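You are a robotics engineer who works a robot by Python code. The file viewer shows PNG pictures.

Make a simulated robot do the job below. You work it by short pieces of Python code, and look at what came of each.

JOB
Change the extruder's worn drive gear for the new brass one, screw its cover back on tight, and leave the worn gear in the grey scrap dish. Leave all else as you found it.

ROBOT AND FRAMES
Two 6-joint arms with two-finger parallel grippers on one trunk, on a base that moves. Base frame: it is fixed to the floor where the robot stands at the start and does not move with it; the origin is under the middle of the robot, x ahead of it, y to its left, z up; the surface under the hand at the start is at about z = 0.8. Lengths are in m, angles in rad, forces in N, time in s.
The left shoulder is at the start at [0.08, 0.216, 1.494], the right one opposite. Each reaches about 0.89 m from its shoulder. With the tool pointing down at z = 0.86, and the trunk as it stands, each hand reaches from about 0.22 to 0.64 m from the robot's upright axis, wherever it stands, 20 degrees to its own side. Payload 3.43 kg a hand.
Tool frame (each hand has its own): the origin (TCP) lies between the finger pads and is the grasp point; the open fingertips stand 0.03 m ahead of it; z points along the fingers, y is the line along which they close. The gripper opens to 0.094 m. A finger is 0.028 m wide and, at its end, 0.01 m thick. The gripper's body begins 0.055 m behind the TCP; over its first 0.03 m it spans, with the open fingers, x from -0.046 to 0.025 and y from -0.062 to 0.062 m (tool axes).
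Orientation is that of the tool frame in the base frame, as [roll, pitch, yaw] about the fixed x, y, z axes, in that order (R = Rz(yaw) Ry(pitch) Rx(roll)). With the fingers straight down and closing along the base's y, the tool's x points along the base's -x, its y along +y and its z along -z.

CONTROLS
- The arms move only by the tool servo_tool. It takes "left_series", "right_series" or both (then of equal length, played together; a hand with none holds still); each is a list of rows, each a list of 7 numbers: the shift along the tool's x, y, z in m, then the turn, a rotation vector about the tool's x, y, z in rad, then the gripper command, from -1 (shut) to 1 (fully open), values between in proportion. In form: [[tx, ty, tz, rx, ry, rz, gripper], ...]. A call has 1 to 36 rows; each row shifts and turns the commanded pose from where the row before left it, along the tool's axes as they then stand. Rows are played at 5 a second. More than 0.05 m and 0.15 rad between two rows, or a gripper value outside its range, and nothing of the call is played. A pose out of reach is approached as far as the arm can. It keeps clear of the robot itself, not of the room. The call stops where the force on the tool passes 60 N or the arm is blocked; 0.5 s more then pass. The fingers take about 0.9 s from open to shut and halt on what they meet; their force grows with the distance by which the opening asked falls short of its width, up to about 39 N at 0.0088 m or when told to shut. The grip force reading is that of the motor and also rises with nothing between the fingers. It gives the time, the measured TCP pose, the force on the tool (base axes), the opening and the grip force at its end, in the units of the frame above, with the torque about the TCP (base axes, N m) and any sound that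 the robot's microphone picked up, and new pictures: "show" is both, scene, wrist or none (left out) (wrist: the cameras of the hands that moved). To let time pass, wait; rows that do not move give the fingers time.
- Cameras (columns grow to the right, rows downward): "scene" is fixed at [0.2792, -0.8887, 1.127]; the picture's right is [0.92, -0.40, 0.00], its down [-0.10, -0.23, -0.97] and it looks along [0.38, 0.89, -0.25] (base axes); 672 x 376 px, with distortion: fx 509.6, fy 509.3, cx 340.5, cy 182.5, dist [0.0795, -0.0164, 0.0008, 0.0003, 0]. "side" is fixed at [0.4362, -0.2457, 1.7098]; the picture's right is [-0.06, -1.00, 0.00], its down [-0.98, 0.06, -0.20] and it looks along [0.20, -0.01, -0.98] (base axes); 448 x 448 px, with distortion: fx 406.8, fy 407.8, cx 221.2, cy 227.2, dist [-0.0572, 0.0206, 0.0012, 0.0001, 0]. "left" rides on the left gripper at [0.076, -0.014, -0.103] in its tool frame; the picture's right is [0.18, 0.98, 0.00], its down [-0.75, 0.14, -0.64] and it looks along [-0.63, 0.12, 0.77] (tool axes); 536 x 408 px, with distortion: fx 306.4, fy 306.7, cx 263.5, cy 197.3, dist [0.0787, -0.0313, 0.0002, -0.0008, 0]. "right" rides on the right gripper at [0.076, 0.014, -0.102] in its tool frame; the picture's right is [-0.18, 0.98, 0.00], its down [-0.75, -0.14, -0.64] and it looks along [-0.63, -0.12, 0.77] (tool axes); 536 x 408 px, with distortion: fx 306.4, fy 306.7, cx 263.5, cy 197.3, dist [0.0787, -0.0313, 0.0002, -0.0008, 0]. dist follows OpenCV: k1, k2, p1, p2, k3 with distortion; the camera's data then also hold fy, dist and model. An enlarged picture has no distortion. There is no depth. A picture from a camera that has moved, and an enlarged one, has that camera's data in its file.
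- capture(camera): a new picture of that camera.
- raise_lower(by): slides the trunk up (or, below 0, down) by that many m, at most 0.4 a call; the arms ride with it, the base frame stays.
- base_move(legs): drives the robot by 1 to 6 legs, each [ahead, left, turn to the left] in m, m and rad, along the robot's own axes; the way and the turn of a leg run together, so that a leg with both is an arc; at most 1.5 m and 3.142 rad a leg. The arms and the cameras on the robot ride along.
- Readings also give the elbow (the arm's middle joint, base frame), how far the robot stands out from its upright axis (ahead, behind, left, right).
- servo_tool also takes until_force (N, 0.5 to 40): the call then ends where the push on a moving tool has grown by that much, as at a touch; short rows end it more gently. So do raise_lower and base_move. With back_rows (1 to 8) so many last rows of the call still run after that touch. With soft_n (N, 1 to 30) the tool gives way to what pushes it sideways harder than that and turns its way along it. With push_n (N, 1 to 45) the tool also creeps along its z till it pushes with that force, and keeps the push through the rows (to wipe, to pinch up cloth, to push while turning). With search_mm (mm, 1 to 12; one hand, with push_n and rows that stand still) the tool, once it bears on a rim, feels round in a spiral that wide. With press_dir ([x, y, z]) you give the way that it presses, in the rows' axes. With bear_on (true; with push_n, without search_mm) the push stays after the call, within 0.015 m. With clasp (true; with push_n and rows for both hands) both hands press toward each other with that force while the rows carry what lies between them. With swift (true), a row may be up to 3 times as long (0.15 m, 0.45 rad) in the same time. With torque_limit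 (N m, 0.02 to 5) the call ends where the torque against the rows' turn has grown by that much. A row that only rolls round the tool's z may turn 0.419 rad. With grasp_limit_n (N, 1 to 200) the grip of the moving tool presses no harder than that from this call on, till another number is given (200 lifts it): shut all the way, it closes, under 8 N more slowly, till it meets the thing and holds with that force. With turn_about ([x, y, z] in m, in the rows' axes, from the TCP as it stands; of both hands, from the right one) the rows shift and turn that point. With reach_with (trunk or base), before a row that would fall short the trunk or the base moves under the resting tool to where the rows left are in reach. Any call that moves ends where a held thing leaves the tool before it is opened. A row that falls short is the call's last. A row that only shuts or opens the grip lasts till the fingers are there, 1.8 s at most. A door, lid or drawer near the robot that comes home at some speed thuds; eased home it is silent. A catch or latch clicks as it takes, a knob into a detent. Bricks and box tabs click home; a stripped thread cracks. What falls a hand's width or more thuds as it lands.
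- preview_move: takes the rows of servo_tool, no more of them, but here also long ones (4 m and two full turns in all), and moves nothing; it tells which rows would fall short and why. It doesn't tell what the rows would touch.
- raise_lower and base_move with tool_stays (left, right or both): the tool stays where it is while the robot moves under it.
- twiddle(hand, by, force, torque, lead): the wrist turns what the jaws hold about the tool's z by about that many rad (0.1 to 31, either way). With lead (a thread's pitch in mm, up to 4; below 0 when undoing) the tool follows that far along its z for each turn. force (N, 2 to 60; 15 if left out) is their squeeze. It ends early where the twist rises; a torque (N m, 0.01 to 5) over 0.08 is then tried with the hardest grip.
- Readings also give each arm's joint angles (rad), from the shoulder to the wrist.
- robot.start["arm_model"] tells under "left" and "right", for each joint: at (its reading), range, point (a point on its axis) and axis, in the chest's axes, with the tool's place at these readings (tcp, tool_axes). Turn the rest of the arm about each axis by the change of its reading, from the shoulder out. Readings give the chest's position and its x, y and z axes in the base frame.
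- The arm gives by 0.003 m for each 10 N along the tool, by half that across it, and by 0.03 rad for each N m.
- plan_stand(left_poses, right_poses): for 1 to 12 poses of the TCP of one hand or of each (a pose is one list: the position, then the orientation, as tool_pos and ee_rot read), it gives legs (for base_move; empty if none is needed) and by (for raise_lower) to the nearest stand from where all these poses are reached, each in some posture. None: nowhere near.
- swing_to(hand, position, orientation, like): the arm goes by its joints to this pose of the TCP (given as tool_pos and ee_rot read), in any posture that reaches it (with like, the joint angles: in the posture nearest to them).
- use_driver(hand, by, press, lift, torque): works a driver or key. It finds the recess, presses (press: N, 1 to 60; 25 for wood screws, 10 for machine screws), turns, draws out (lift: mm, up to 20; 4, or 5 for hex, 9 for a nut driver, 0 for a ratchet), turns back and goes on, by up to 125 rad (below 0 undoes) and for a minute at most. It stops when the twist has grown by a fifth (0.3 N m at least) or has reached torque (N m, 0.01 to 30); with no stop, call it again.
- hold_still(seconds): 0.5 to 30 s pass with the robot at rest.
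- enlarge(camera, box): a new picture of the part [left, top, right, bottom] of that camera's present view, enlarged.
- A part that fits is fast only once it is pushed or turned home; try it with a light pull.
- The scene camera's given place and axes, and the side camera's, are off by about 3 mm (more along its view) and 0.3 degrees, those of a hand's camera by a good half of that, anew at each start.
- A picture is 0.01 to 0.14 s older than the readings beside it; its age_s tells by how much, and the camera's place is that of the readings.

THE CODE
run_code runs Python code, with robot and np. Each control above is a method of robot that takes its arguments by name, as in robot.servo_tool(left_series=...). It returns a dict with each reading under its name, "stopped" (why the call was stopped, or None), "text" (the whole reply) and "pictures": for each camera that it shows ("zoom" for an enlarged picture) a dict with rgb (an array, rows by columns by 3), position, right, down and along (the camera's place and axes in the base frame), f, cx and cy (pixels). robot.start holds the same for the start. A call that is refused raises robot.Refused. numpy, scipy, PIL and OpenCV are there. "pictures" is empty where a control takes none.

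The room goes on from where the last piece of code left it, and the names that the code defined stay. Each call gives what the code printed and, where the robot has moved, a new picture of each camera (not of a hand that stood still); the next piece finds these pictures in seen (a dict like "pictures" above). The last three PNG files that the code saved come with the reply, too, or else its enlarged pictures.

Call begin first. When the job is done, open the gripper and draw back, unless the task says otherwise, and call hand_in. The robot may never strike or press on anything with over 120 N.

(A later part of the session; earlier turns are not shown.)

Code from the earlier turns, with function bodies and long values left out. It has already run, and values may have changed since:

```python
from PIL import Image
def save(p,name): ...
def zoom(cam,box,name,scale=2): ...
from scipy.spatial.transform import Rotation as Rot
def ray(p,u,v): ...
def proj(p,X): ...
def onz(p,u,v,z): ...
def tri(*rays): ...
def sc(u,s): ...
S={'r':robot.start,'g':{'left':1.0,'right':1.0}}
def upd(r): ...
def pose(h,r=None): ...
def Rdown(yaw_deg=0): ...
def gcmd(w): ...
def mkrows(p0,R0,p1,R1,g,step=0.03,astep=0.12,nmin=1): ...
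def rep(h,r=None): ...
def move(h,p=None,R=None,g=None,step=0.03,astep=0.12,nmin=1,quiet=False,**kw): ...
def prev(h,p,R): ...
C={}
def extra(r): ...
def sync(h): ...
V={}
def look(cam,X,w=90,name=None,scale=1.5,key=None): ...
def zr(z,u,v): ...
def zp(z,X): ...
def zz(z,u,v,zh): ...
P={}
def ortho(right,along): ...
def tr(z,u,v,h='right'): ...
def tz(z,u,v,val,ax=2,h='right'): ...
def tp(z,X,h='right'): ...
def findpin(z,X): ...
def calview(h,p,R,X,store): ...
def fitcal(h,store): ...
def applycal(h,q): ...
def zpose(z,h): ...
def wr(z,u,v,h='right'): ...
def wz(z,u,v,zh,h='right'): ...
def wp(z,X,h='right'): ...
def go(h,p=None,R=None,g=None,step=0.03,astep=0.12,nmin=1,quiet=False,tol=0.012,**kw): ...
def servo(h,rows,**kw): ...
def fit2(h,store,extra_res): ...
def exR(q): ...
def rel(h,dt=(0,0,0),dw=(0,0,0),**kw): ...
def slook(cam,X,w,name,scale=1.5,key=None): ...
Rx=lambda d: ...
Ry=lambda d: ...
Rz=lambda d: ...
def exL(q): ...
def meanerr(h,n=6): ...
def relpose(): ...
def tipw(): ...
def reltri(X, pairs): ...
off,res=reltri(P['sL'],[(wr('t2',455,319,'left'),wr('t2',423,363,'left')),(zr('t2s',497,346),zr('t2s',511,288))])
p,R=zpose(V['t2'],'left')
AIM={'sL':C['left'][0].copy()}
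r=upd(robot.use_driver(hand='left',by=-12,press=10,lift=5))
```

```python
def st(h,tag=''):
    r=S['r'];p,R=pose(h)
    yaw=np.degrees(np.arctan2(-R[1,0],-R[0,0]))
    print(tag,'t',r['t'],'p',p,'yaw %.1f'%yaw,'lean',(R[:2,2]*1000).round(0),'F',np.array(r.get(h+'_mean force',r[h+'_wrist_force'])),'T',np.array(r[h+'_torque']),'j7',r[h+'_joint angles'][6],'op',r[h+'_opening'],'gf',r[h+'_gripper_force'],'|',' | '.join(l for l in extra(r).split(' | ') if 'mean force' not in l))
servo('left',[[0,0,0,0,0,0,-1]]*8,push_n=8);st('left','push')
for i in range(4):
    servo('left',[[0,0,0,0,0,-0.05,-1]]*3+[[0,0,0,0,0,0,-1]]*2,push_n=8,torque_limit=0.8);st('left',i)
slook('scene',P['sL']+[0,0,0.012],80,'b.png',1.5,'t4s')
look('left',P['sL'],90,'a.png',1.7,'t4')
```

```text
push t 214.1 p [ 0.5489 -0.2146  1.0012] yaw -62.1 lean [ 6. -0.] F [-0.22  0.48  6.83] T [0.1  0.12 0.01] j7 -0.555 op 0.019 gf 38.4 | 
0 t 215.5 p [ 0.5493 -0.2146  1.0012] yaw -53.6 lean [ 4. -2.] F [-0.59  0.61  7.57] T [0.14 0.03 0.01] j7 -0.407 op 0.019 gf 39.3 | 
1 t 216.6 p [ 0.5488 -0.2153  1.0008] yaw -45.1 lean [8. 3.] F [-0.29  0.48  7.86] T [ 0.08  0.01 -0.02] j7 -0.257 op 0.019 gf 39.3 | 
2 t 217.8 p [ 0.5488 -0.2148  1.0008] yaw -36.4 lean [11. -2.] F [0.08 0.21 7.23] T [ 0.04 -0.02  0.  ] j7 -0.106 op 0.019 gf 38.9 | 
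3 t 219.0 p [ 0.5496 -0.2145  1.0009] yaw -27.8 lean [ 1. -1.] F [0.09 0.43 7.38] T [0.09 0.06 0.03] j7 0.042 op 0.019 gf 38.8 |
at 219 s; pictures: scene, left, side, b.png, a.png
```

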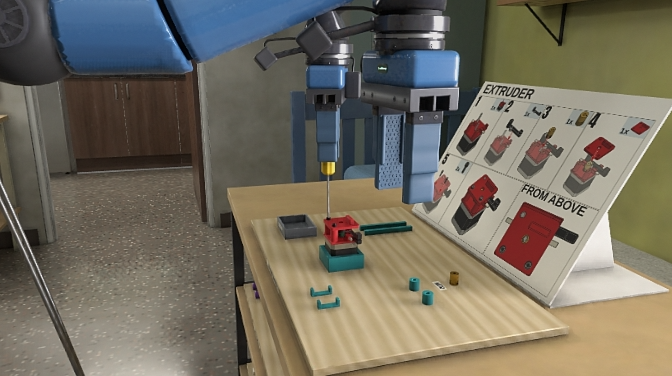

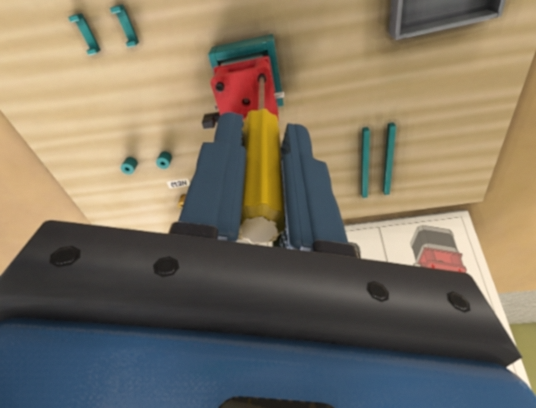

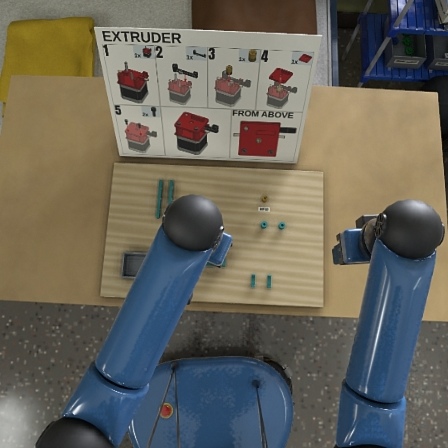

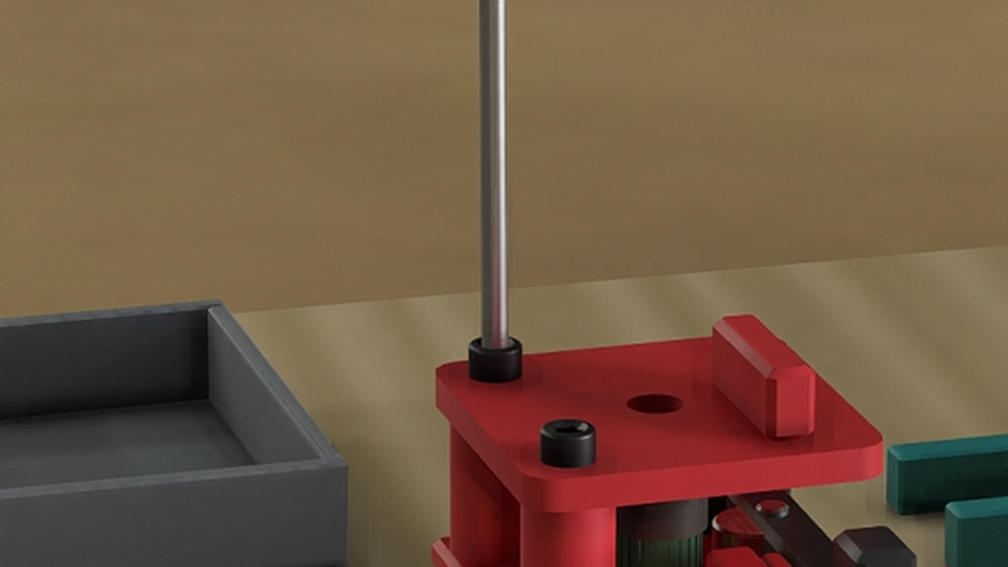

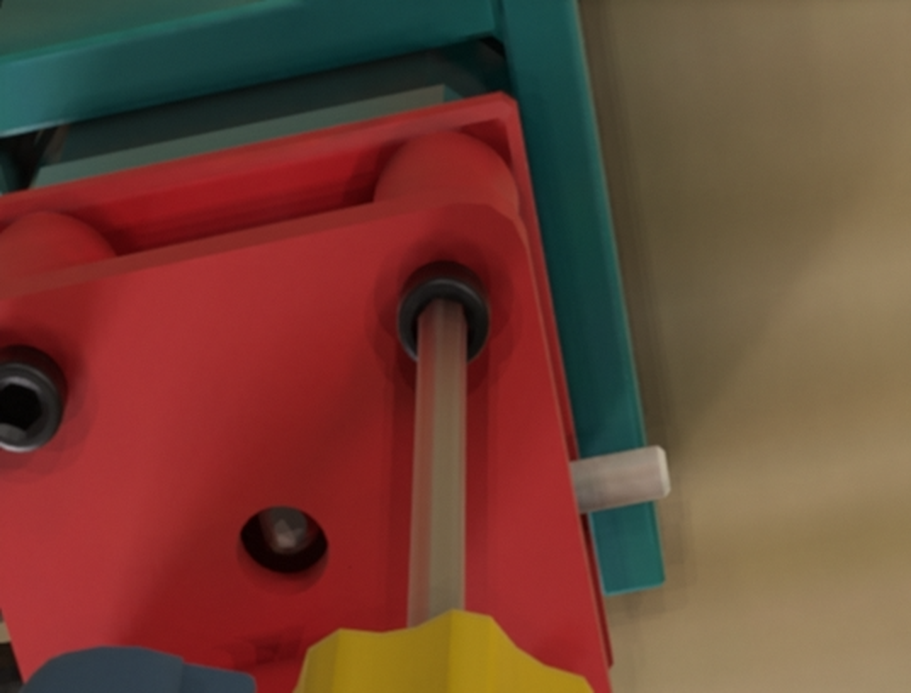

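```python
servo('left',[[0,0,-0.003,0,0,0,-1]]*4);st('left')
sync('left')
go('left',AIM['sL']+[0,0,0.010],Rdown(0))
look('left',(P['sL']+P['sR'])/2,90,'a.png',1.7,'t5')
slook('scene',P['sL']+[0,0,0.012],80,'b.png',1.5,'t5s')
def crop(z,u,v,r,name,gain=1.0,gamma=1.0,out=600):
    if isinstance(z,str): z=V[z]
    im=Image.fromarray(np.asarray(z['rgb']).astype(np.uint8)); s=z['scale']
    im=im.resize((out,out),Image.BICUBIC,box=(max(0,(u-r)/s),max(0,(v-r)/s),min(im.width,(u+r)/s),min(im.height,(v+r)/s)))
    a=np.clip((np.asarray(im)/255.*gain),0,1)**gamma*255
    im=Image.fromarray(a.astype(np.uint8))
    if name: im.save(name)
    return im
def side_by_side(ims,name):
    W=sum(i.width for i in ims);H=max(i.height for i in ims);o=Image.new('RGB',(W,H));x=0
    for i in ims:o.paste(i,(x,0));x+=i.width
    o.save(name)
u,v=wp('t5',P['sL'],'left')
side_by_side([crop('t2',455,319,70,None,2,0.7,450),crop('t5',u,v,70,None,2,0.7,450)],'c.png')
```

```text
t 220.1 p [ 0.5497 -0.2147  1.0078] yaw -27.8 lean [ 1. -3.] F [ 0.1  0.4 -1. ] T [-0.02 -0.02  0.01] j7 0.042 op 0.019 gf 38.9 | 
left t 221.6 pos [ 0.5479 -0.2135  1.0158] err [-1.1  0.7  0.8] mrad [-0. -0.  2.] F [ 0.7  0.6 -0.4] op 0.019 gf 38.9
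at 222 s; pictures: scene, left, side, a.png, b.png, c.png
```

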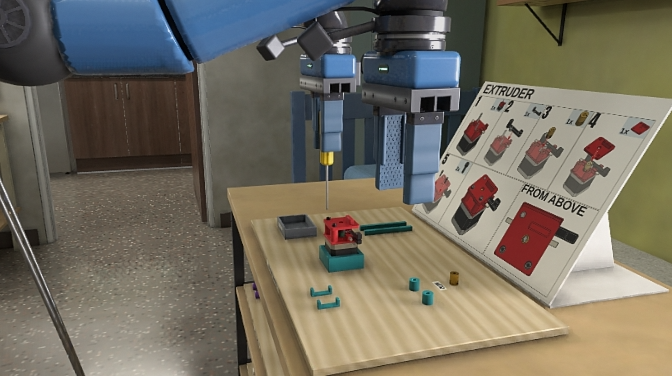

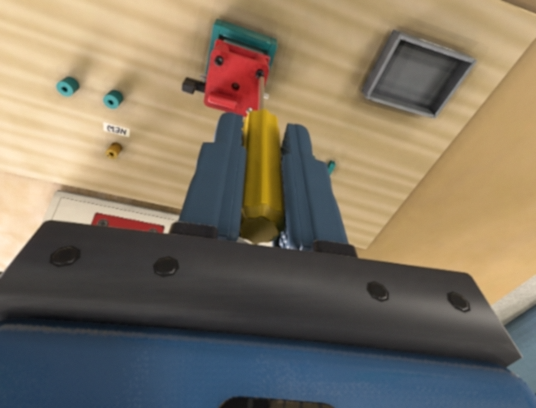

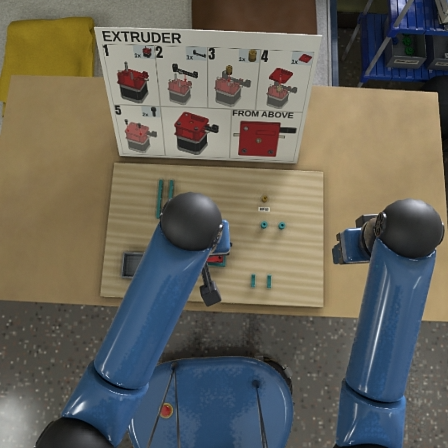

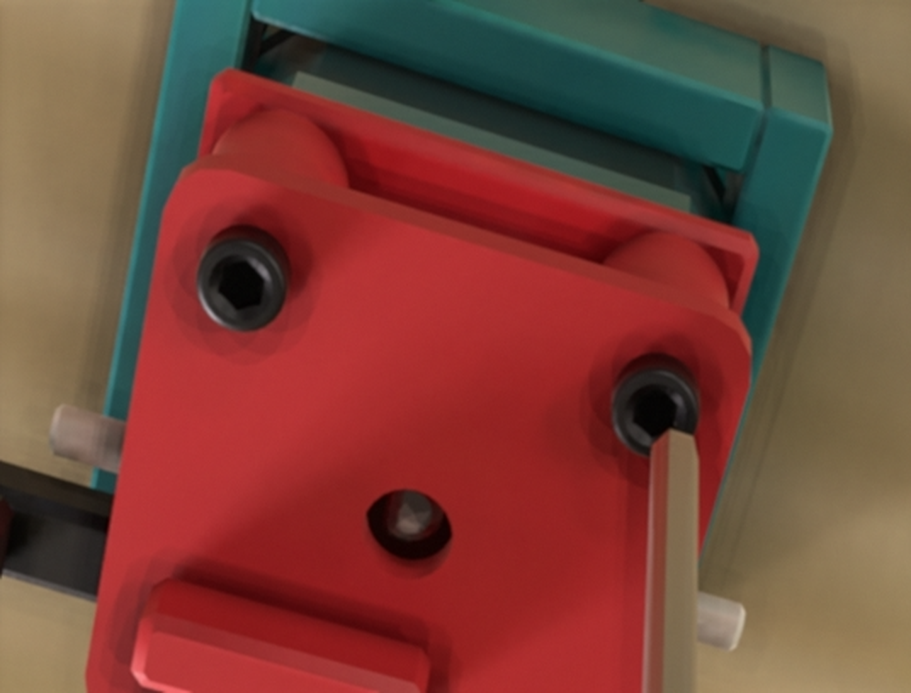

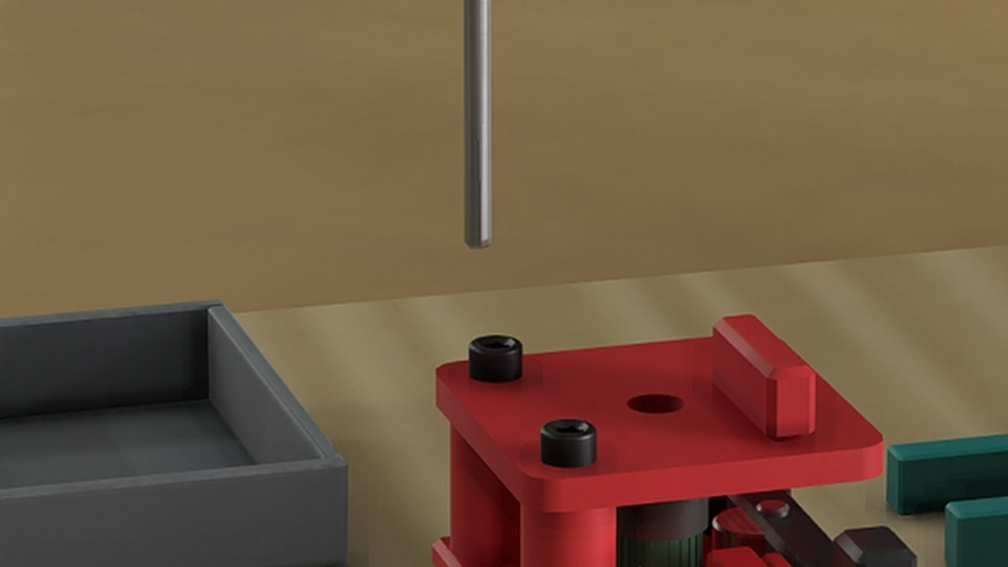

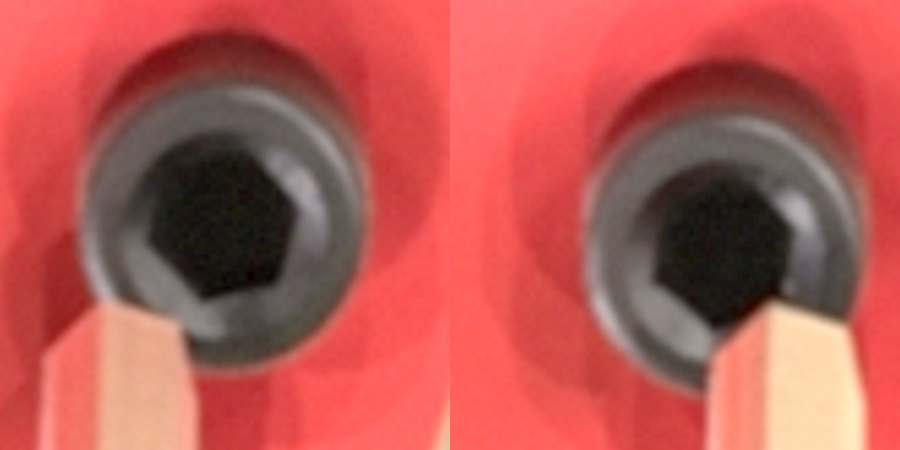

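```python
off,res=reltri(P['sL'],[(wr('t5',655,411,'left'),wr('t5',673,448,'left')),(zr('t5s',495,343),zr('t5s',478,245))]);print(off*1000,res*1000)
TIP=np.array([0.0002,-0.0004,0.1217])
# commanded TCP at yaw 0 that puts the tip on the head's top
AIM['sL']=C['left'][0]-off
def tcp_for(aim,yaw): return aim+Rdown(0)@TIP-Rdown(yaw)@TIP
def curyaw(h): R=C[h][1]; return np.degrees(np.arctan2(-R[1,0],-R[0,0]))
Y={'left':0.0}
def spin(y1,rate=0.4,tail=0,**kw):
    d=np.radians(y1-Y['left']); n=int(np.ceil(abs(d)/rate))
    p,R=C['left']; rows=[]
    dR=Rot.from_rotvec([0,0,-d/n]).as_matrix(); sh=TIP-dR@TIP
    rows=[[0,0,0,0,0,float(-d/n),-1]]*n+[[0,0,0,0,0,0,-1]]*tail
    r=servo('left',rows,turn_about=[float(x) for x in TIP],**kw)
    if r['stopped']:
        R2=pose('left')[1]; ym=np.degrees(np.arctan2(-R2[1,0],-R2[0,0])); mid=(Y['left']+y1)/2
        y1=ym+360*np.round((mid-ym)/360)
    C['left']=[p+R@TIP-Rdown(y1)@TIP,Rdown(y1)]; Y['left']=y1
    return r
go('left',AIM['sL']+[0,0,0.004],Rdown(0))
spin(-180,rate=0.3);st('left')
slook('scene',P['sL']+[0,0,0.008],80,'a.png',1.5,'t6s')
look('left',P['sL'],90,'b.png',1.7,'t6')
```

```text
[-1.6319  1.1719 12.0655] [0.0108 0.0108]
left t 222.1 pos [ 0.5488 -0.2159  1.0077] err [-1.8 -0.6  0.8] mrad [-0.  0. -1.] F [0.8 1.2 0.1] op 0.019 gf 38.9 
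 t 224.9 p [ 0.5501 -0.2162  1.0079] yaw -179.9 lean [2. 1.] F [ 0.1 -0.4 -0.6] T [0.   0.02 0.01] j7 -2.611 op 0.019 gf 38.6 |
at 225 s; pictures: scene, left, side, a.png, b.png
```

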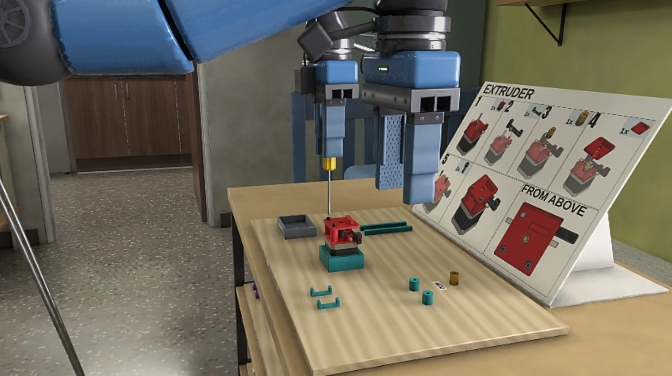

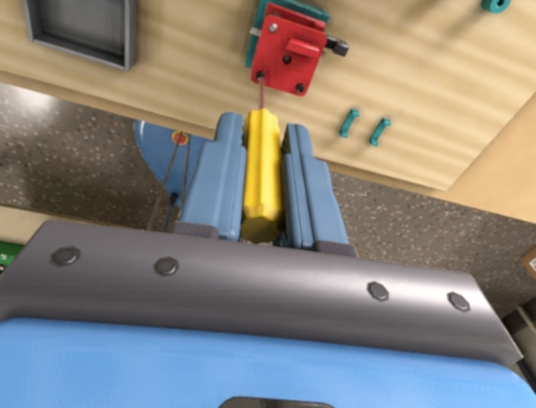

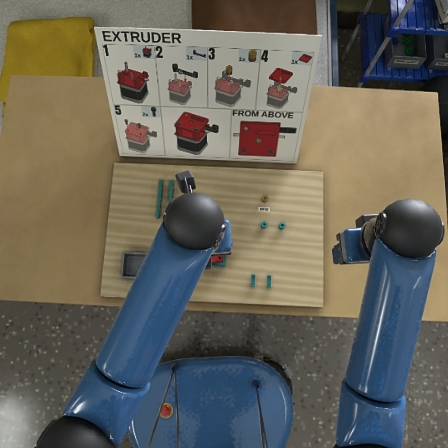

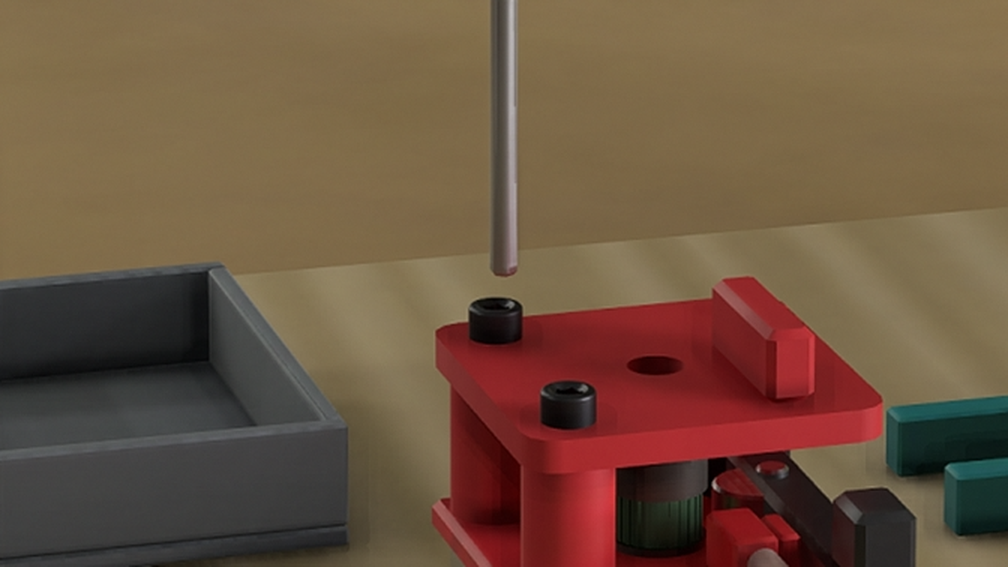

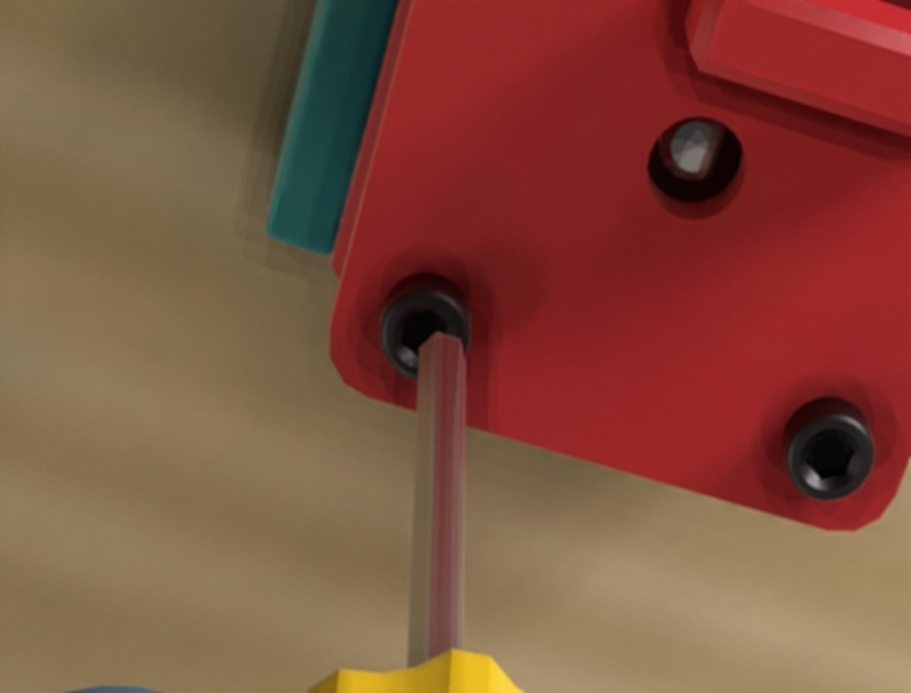

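```python
off,res=reltri(P['sL'],[(wr('t6',425,333,'left'),wr('t6',442,352,'left')),(zr('t6s',495,305),zr('t6s',505,272))]);print(off*1000,res*1000)
AIM['sL']=AIM['sL']-np.array([off[0],off[1],0])*0.7
rel('left',dw=-np.array([off[0],off[1],0])*0.7,nmin=2,quiet=True)
def zmeas(h='left'): return pose(h)[0][2]
def setz(h='left'): C[h][0][2]=zmeas(h)-0.0007
def stroke(y0,y1,press=6,lift=0.005,verbose=True,**kw):
    if abs(Y['left']-y0)>0.5: spin(y0,rate=0.4)
    go('left',C['left'][0]-[0,0,0.011],step=0.001,until_force=2.5,quiet=True) if False else None
    p=C['left'][0].copy()
    r=servo('left',[[0,0,0.001,0,0,0,-1]]*12,until_force=3); z0=zmeas(); F0=np.array(r['left_wrist_force'])
    if not r['stopped']: print('no touch'); setz(); return None
    r=spin(y1,rate=0.3,tail=2,push_n=press,**kw); z1=zmeas()
    if verbose: print('touch z %.4f'%z0,F0,'end z %.4f'%z1,'F',np.array(r['left_wrist_force']),'T',np.array(r['left_torque']),'yaw %.0f'%Y['left'],r['stopped'])
    stop=r['stopped']
    setz()
    if lift:
        servo('left',[[0,0,-lift/4,0,0,0,-1]]*4); setz()
    return z0,z1,stop
for i in range(2): stroke(-180,120,lift=0.007)
slook('scene',P['sL']+[0,0,0.008],80,'a.png',1.5,'t7s')
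look('left',P['sL'],90,'b.png',1.7,'t7')
```

```text
[ 0.5843 -1.3025  4.4988] [0.1931 0.1931]
touch z 1.0028 [-0.3 -0.7  0.9] end z 1.0010 F [-0.3 -0.1  5.3] T [ 0.06  0.05 -0.04] yaw 120 None
touch z 1.0013 [0.3 0.4 1.1] end z 1.0019 F [-0.4  0.3  5.9] T [-0.01  0.04  0.02] yaw 120 None
at 244 s; pictures: scene, left, side, a.png, b.png
```

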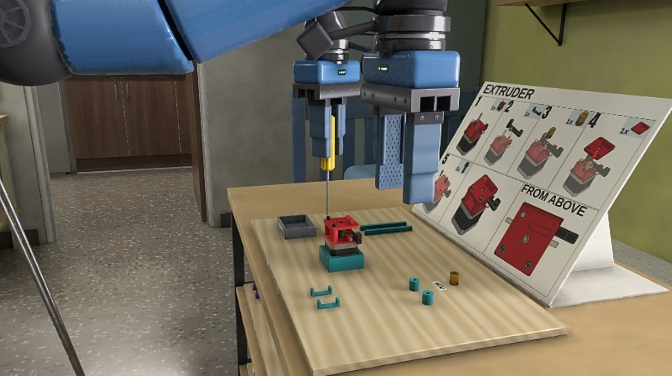

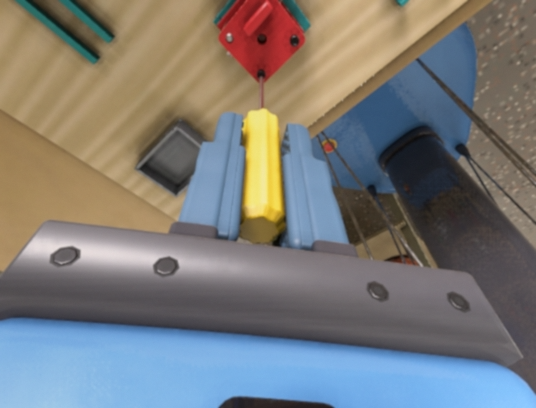

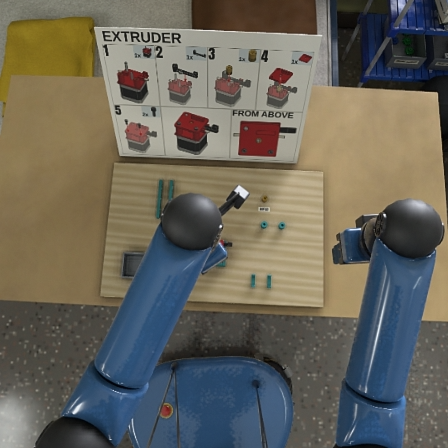

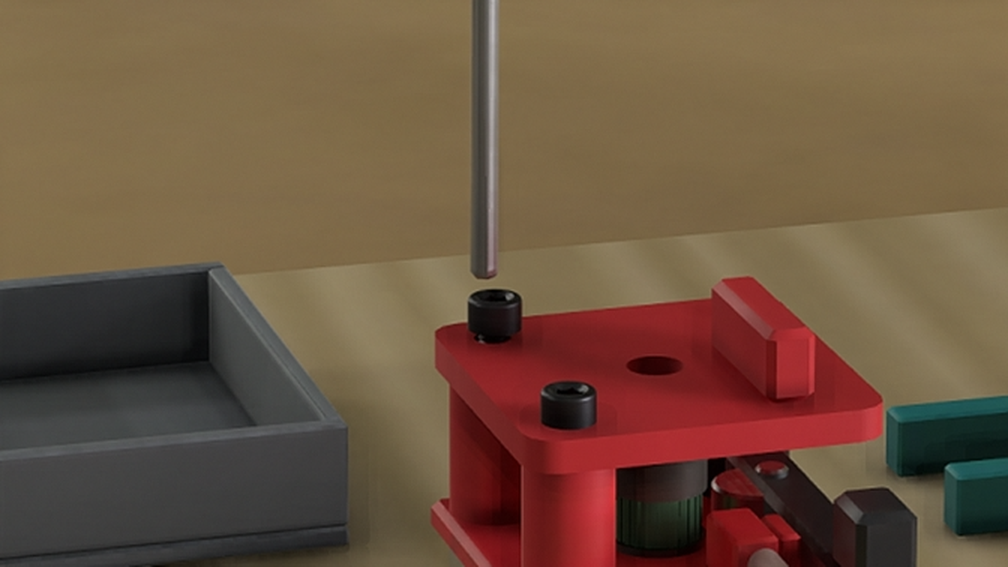

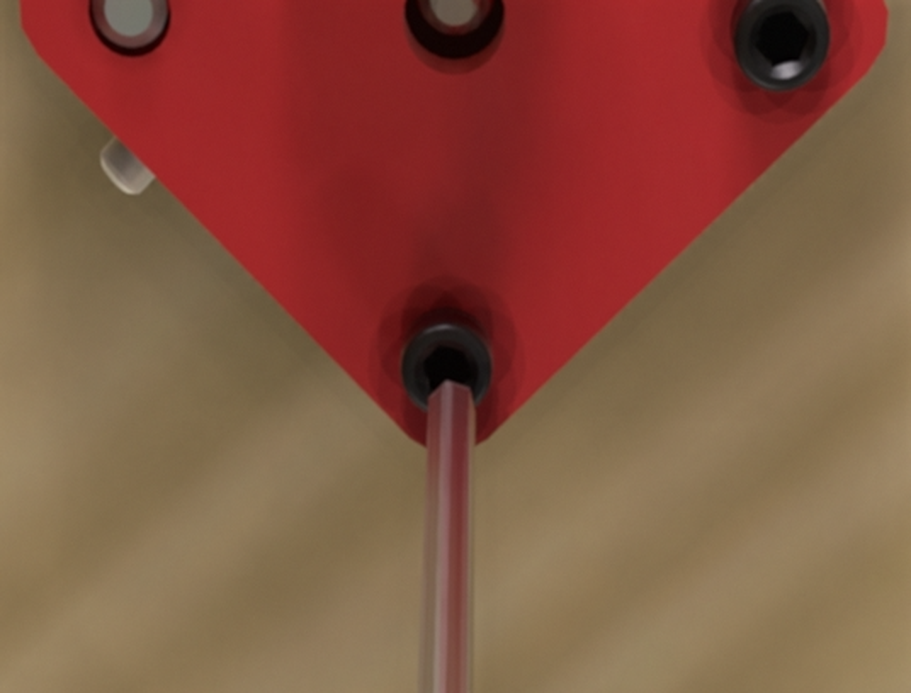

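```python
for i in range(4): stroke(-180,120,lift=0.007)
slook('scene',P['sL']+[0,0,0.008],80,'a.png',1.5,'t8s')
```

```text
touch z 1.0018 [-1.  -0.1  1.3] end z 1.0022 F [-0.7  0.9  6.8] T [0.13 0.09 0.  ] yaw 120 None
touch z 1.0023 [0.1 0.7 1.2] end z 1.0029 F [0.1 0.  6. ] T [ 0.15  0.08 -0.01] yaw 120 None
touch z 1.0045 [-1.2  0.4  1.5] end z 1.0049 F [-0.2  1.1  5.6] T [ 0.09  0.05 -0.01] yaw 120 None
touch z 1.0023 [-0.2  1.1  0.6] end z 1.0026 F [-0.7  0.2  5.7] T [0.08 0.09 0.03] yaw 120 None
at 286 s; pictures: scene, side, a.png
```

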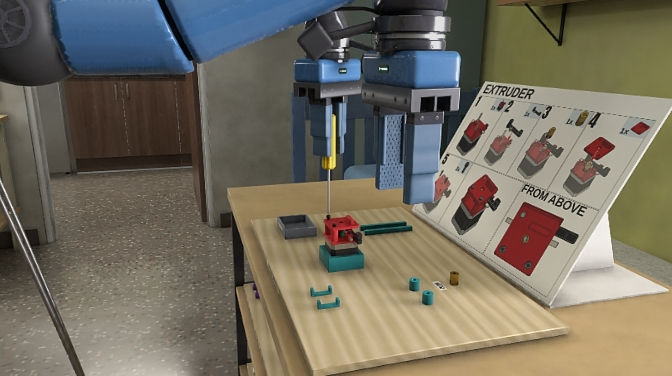

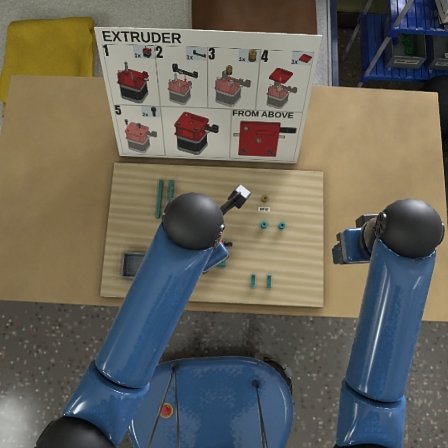

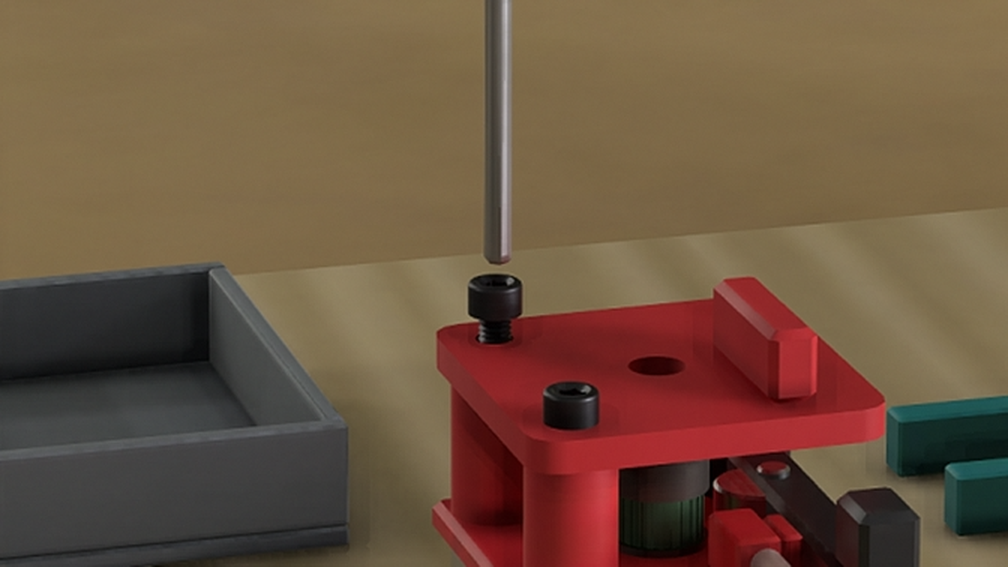

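```python
rel('left',dw=[0,0,0.008],quiet=True)
spin(0)
AIM['sR']=AIM['sL']+(P['sR']-P['sL'])
go('left',[AIM['sR'][0],AIM['sR'][1],C['left'][0][2]])
go('left',AIM['sR']+[0,0,0.004],step=0.003,until_force=3)
slook('scene',P['sL']+[0,0,0.008],80,'a.png',1.5,'t9s')
look('left',P['sR'],90,'b.png',1.7,'t9')
```

```text
left t 288.9 pos [ 0.5466 -0.2451  1.0175] err [-0.3 -0.3  2.6] mrad [ 6. -3.  5.] F [-0.3  0.  -0.4] op 0.019 gf 38.7 
left t 289.8 pos [ 0.5469 -0.2443  1.0087] err [-0.   0.5  1.9] mrad [ 6. -3.  5.] F [ 0.  -0.1  0. ] op 0.019 gf 38.5
at 290 s; pictures: scene, left, side, a.png, b.png
```

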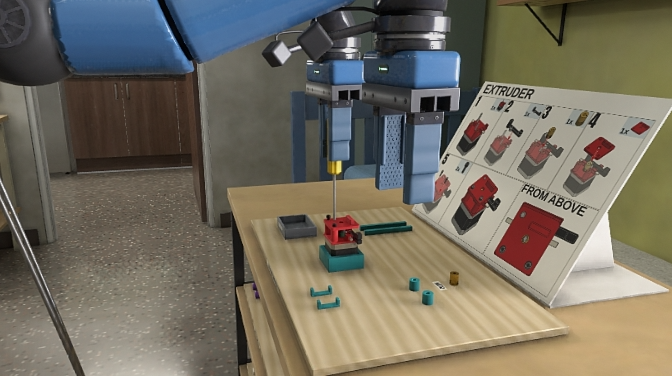

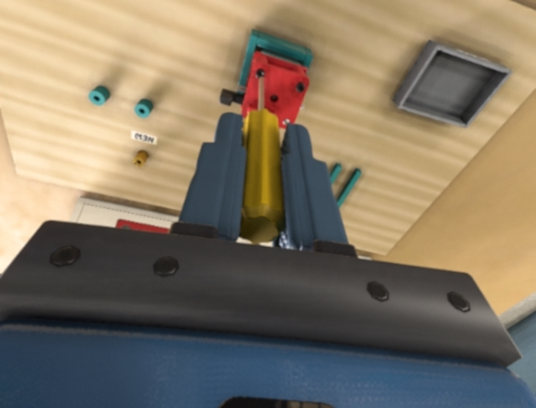

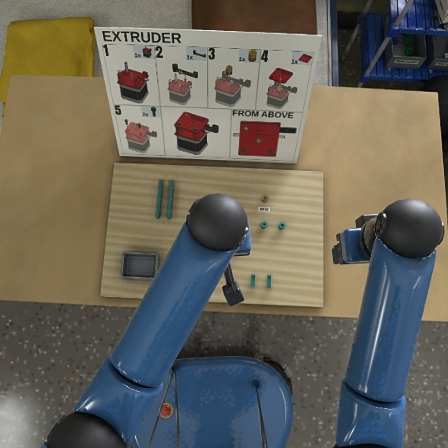

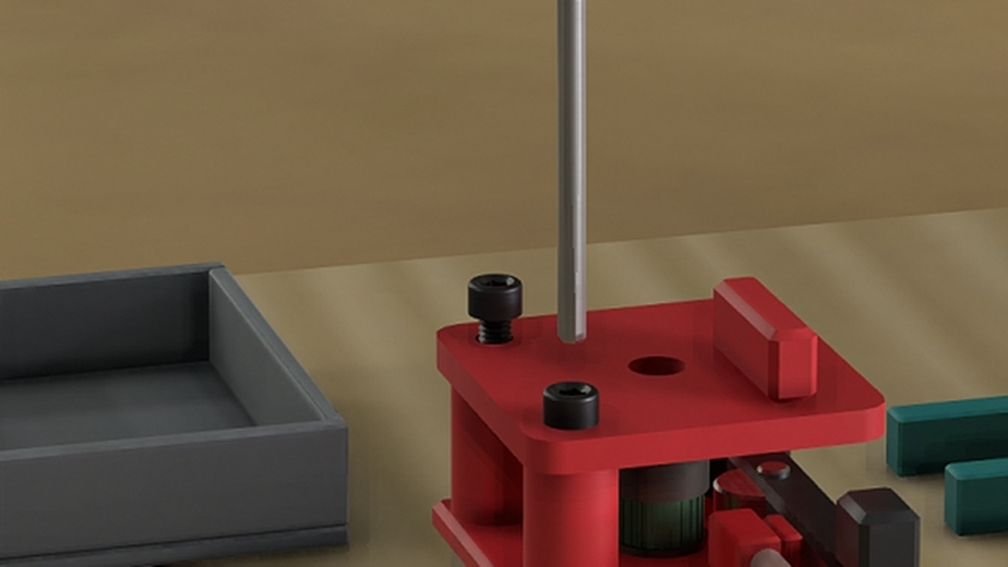

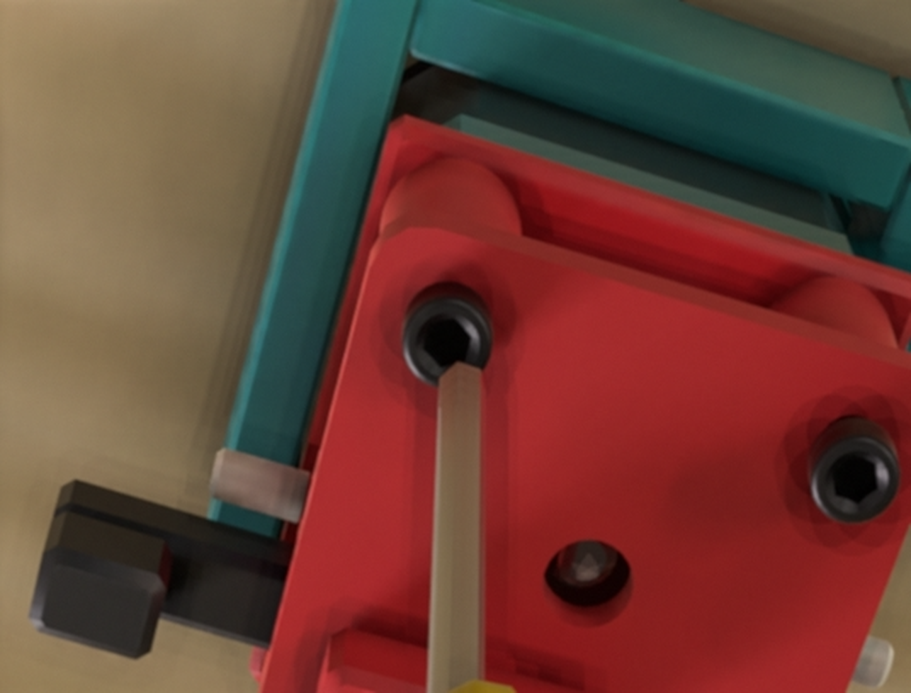

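```python
off,res=reltri(P['sR'],[(wr('t9',448,341,'left'),wr('t9',461,381,'left')),(zr('t9s',571,390),zr('t9s',573,338))]);print(off*1000,res*1000)
rel('left',dw=-np.array([off[0],off[1],0]),nmin=2,quiet=True)
AIM['sR']=C['left'][0]-[0,0,off[2]]
r=servo('left',[[0,0,0.001,0,0,0,-1]]*12,until_force=3);st('left','touch')
for i in range(16):
    r=spin(Y['left']+5,rate=0.05,tail=2,push_n=8,torque_limit=1.2);st('left',Y['left'])
    if r['stopped']: break
slook('scene',P['sL']+[0,0,0.008],80,'a.png',1.5,'t10s')
```

```text
[0.6853 1.0973 5.8355] [0.0383 0.0383]
touch t 292.9 p [ 0.5456 -0.2464  1.0015] yaw 0.3 lean [1. 6.] F [-1.  -0.5  1.2] T [0.02 0.02 0.02] j7 0.592 op 0.019 gf 38.3 | stopped in row 10 (left hand): the force on the tool changed by as much as was asked; the commanded pose now lies on the row's line, as far along as the tool got
5 t 294.0 p [ 0.5455 -0.2467  1.0014] yaw 5.3 lean [3. 5.] F [-0.8   0.48  7.67] T [0.03 0.16 0.02] j7 0.677 op 0.019 gf 39.2 | 
10 t 295.0 p [ 0.5462 -0.2468  1.0015] yaw 10.3 lean [-1.  1.] F [-0.51  0.62  6.52] T [0.09 0.04 0.  ] j7 0.763 op 0.019 gf 38.2 | 
15 t 296.0 p [ 0.5466 -0.2478  0.9995] yaw 15.2 lean [-1.  5.] F [-0.71  0.48  6.79] T [ 0.07  0.12 -0.01] j7 0.852 op 0.019 gf 38.5 | 
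20 t 297.0 p [ 0.5465 -0.2474  1.0016] yaw 20.3 lean [8. 2.] F [-0.13 -0.13  6.77] T [ 0.03 -0.01  0.01] j7 0.942 op 0.019 gf 38.7 | 
25 t 298.4 p [ 0.5465 -0.2465  1.0011] yaw 25.3 lean [ 3. -2.] F [-0.65  0.18  7.76] T [-0.01  0.15  0.01] j7 1.025 op 0.019 gf 38.8 | 
30 t 299.6 p [ 0.5459 -0.2461  1.0006] yaw 30.0 lean [5. 2.] F [-0.24  0.48  6.74] T [0.04 0.08 0.05] j7 1.112 op 0.019 gf 38.2 | 
35 t 300.6 p [ 0.547  -0.2465  1.0007] yaw 35.3 lean [ 2. -2.] F [-0.33  0.43  7.89] T [ 0.12 -0.05 -0.02] j7 1.201 op 0.019 gf 39.4 | 
40 t 301.8 p [ 0.5465 -0.2453  0.9994] yaw 40.2 lean [-1. -0.] F [-0.65  0.45  8.14] T [-0.03  0.15 -0.02] j7 1.285 op 0.019 gf 38.5 | 
45 t 302.9 p [ 0.5461 -0.2476  0.9996] yaw 45.2 lean [ 9. -0.] F [-0.33  0.37  6.66] T [ 0.04  0.   -0.03] j7 1.374 op 0.019 gf 38.6 | 
50 t 303.9 p [ 0.546  -0.248   0.9996] yaw 50.2 lean [9. 3.] F [-0.05  0.4   6.69] T [ 0.02 -0.02 -0.01] j7 1.463 op 0.019 gf 38.9 | 
55 t 305.1 p [ 0.5463 -0.2479  0.9996] yaw 55.2 lean [ 4. -0.] F [0.16 0.34 8.12] T [0.09 0.   0.  ] j7 1.546 op 0.019 gf 38.3 | 
60 t 306.1 p [ 0.5456 -0.248   0.9996] yaw 60.5 lean [10.  1.] F [-0.47  1.    7.96] T [0.03 0.03 0.  ] j7 1.642 op 0.019 gf 38.5 | 
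65 t 307.4 p [ 0.546  -0.2478  0.9996] yaw 65.5 lean [8. 1.] F [-0.03  0.53  6.84] T [0.02 0.02 0.  ] j7 1.728 op 0.019 gf 39.2 | 
70 t 308.5 p [ 0.5455 -0.2453  1.0002] yaw 70.3 lean [ 7. -6.] F [0.16 0.4  7.54] T [-0.06  0.03  0.  ] j7 1.81 op 0.019 gf 38.8 | 
75 t 309.5 p [ 0.5457 -0.2456  1.0001] yaw 75.4 lean [ 6. -3.] F [-0.29  0.24  6.93] T [0.1  0.01 0.01] j7 1.901 op 0.019 gf 38.5 | 
80 t 310.5 p [ 0.5465 -0.2466  1.0006] yaw 80.5 lean [6. 1.] F [0.08 0.27 6.06] T [ 0.04 -0.02  0.02] j7 1.99 op 0.019 gf 38.9 |
at 311 s; pictures: scene, left, side, a.png
```

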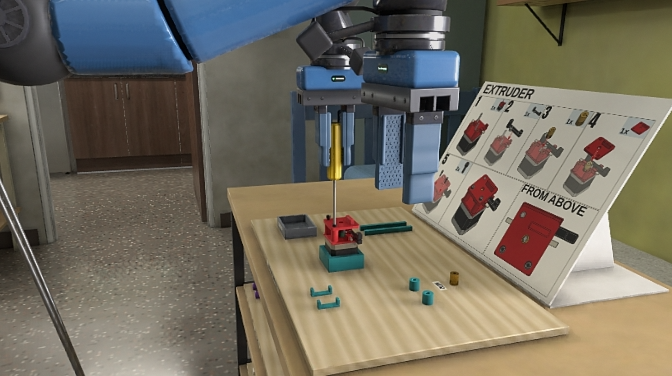

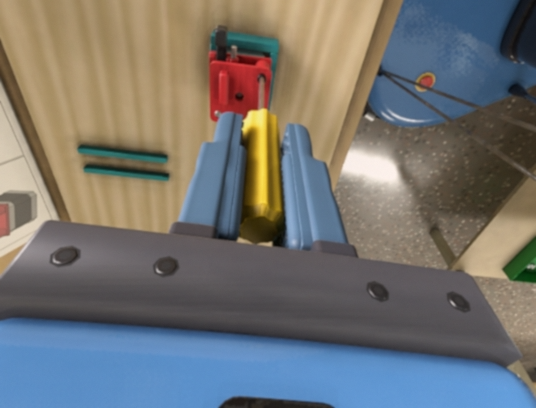

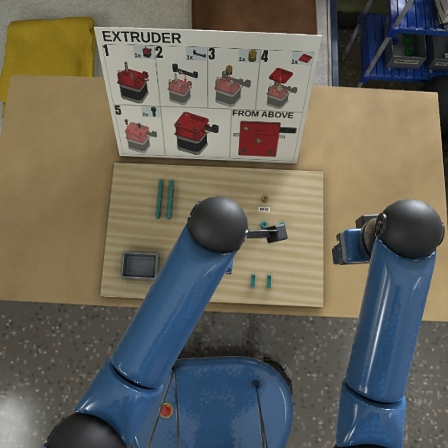

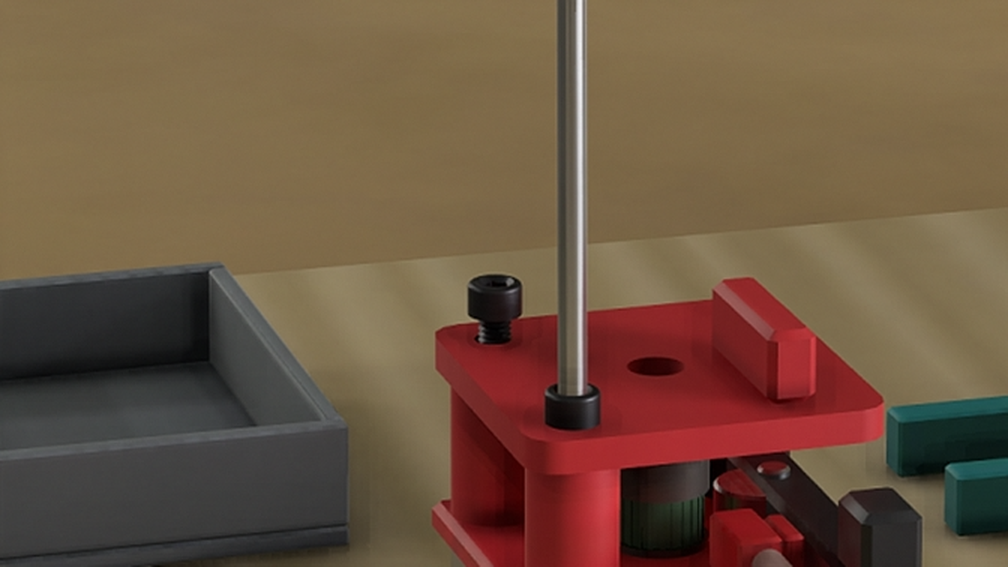

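```python
spin(120,rate=0.2,tail=2,push_n=7);st('left');setz()
servo('left',[[0,0,-0.007/4,0,0,0,-1]]*4); setz()
for i in range(2): stroke(-180,120,lift=0.007)
slook('scene',P['sL']+[0,0,0.008],80,'a.png',1.5,'t11s')
```

```text
t 311.9 p [ 0.5465 -0.2461  1.0006] yaw 120.1 lean [ 4. -4.] F [0.08 0.52 6.28] T [0.04 0.05 0.  ] j7 2.679 op 0.019 gf 39.2 | 
touch z 1.0011 [-0.2  0.7  0.1] end z 1.0008 F [0.2 0.6 5.6] T [ 0.01  0.03 -0.01] yaw 120 None
touch z 1.0013 [ 0.2 -0.2  1.7] end z 1.0022 F [-0.4  1.3  4.3] T [ 0.07 -0.02  0.05] yaw 120 None
at 334 s; pictures: scene, left, side, a.png
```

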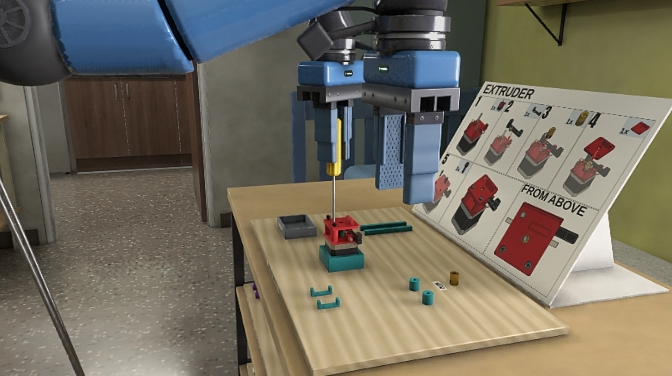

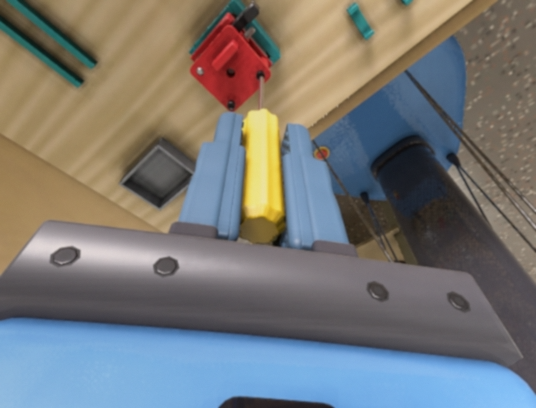

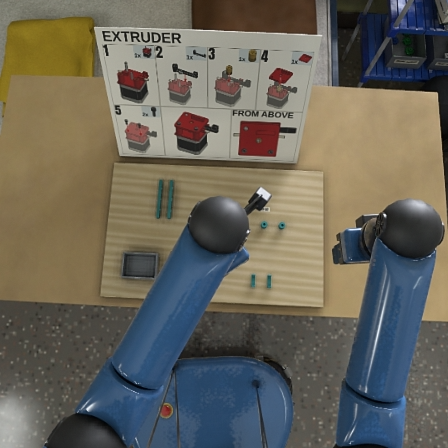

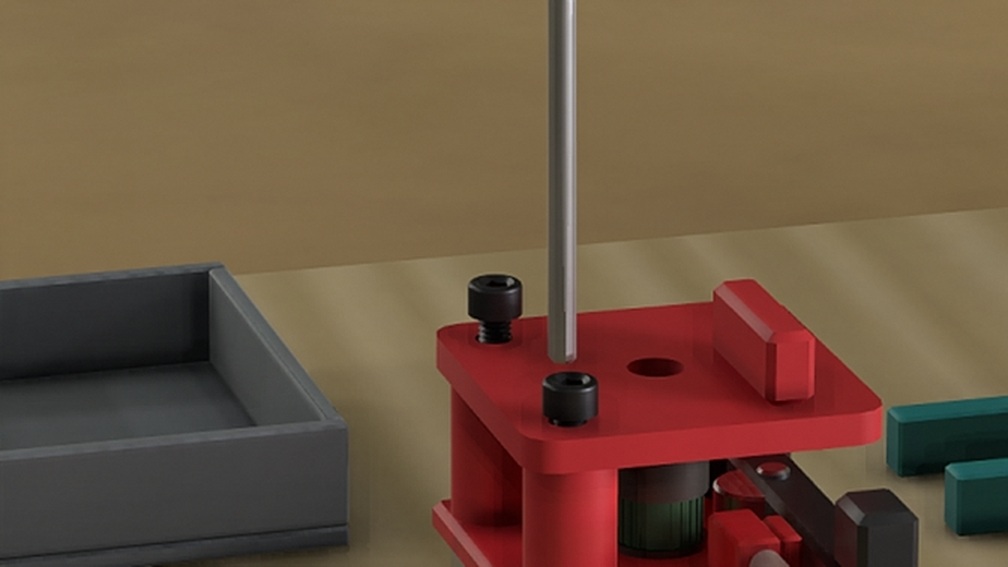

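```python
for i in range(4): stroke(-180,120,lift=0.007)
rel('left',dw=[0,0,0.015],quiet=True)
spin(0)
go('left',[0.55,-0.10,1.035])
go('left',[0.56,0.13,1.035])
slook('scene',P['sL']+[0,0,0.0],80,'a.png',1.5,'t12s')
slook('side',P['hole'],60,'b.png',2,'t12t')
```

```text
touch z 1.0031 [0.2 0.4 2. ] end z 1.0036 F [-0.2  1.1  5.2] T [0.07 0.03 0.01] yaw 120 None
touch z 1.0025 [-0.5 -1.   0.2] end z 1.0031 F [-1.1  0.7  6.3] T [ 0.09  0.04 -0.01] yaw 120 None
touch z 1.0037 [-0.2  0.4  1.5] end z 1.0042 F [0.8 1.  6.8] T [ 0.25 -0.03  0.  ] yaw 120 None
touch z 1.0057 [-0.7 -0.2  1.4] end z 1.0042 F [0.2 0.5 7.4] T [ 0.11 -0.02  0.01] yaw 120 None
left t 379.3 pos [ 0.548  -0.0993  1.0355] err [-2.   0.7  0.5] mrad [-3. -4. 16.] F [-0.5 -0.6  0.7] op 0.019 gf 38.9 
left t 381.4 pos [0.5561 0.13   1.036 ] err [-3.9  0.   1. ] mrad [ 2. -6. 14.] F [ 1.1 -0.8 -0.2] op 0.019 gf 39.0
at 381 s; pictures: scene, left, side, a.png, b.png
```

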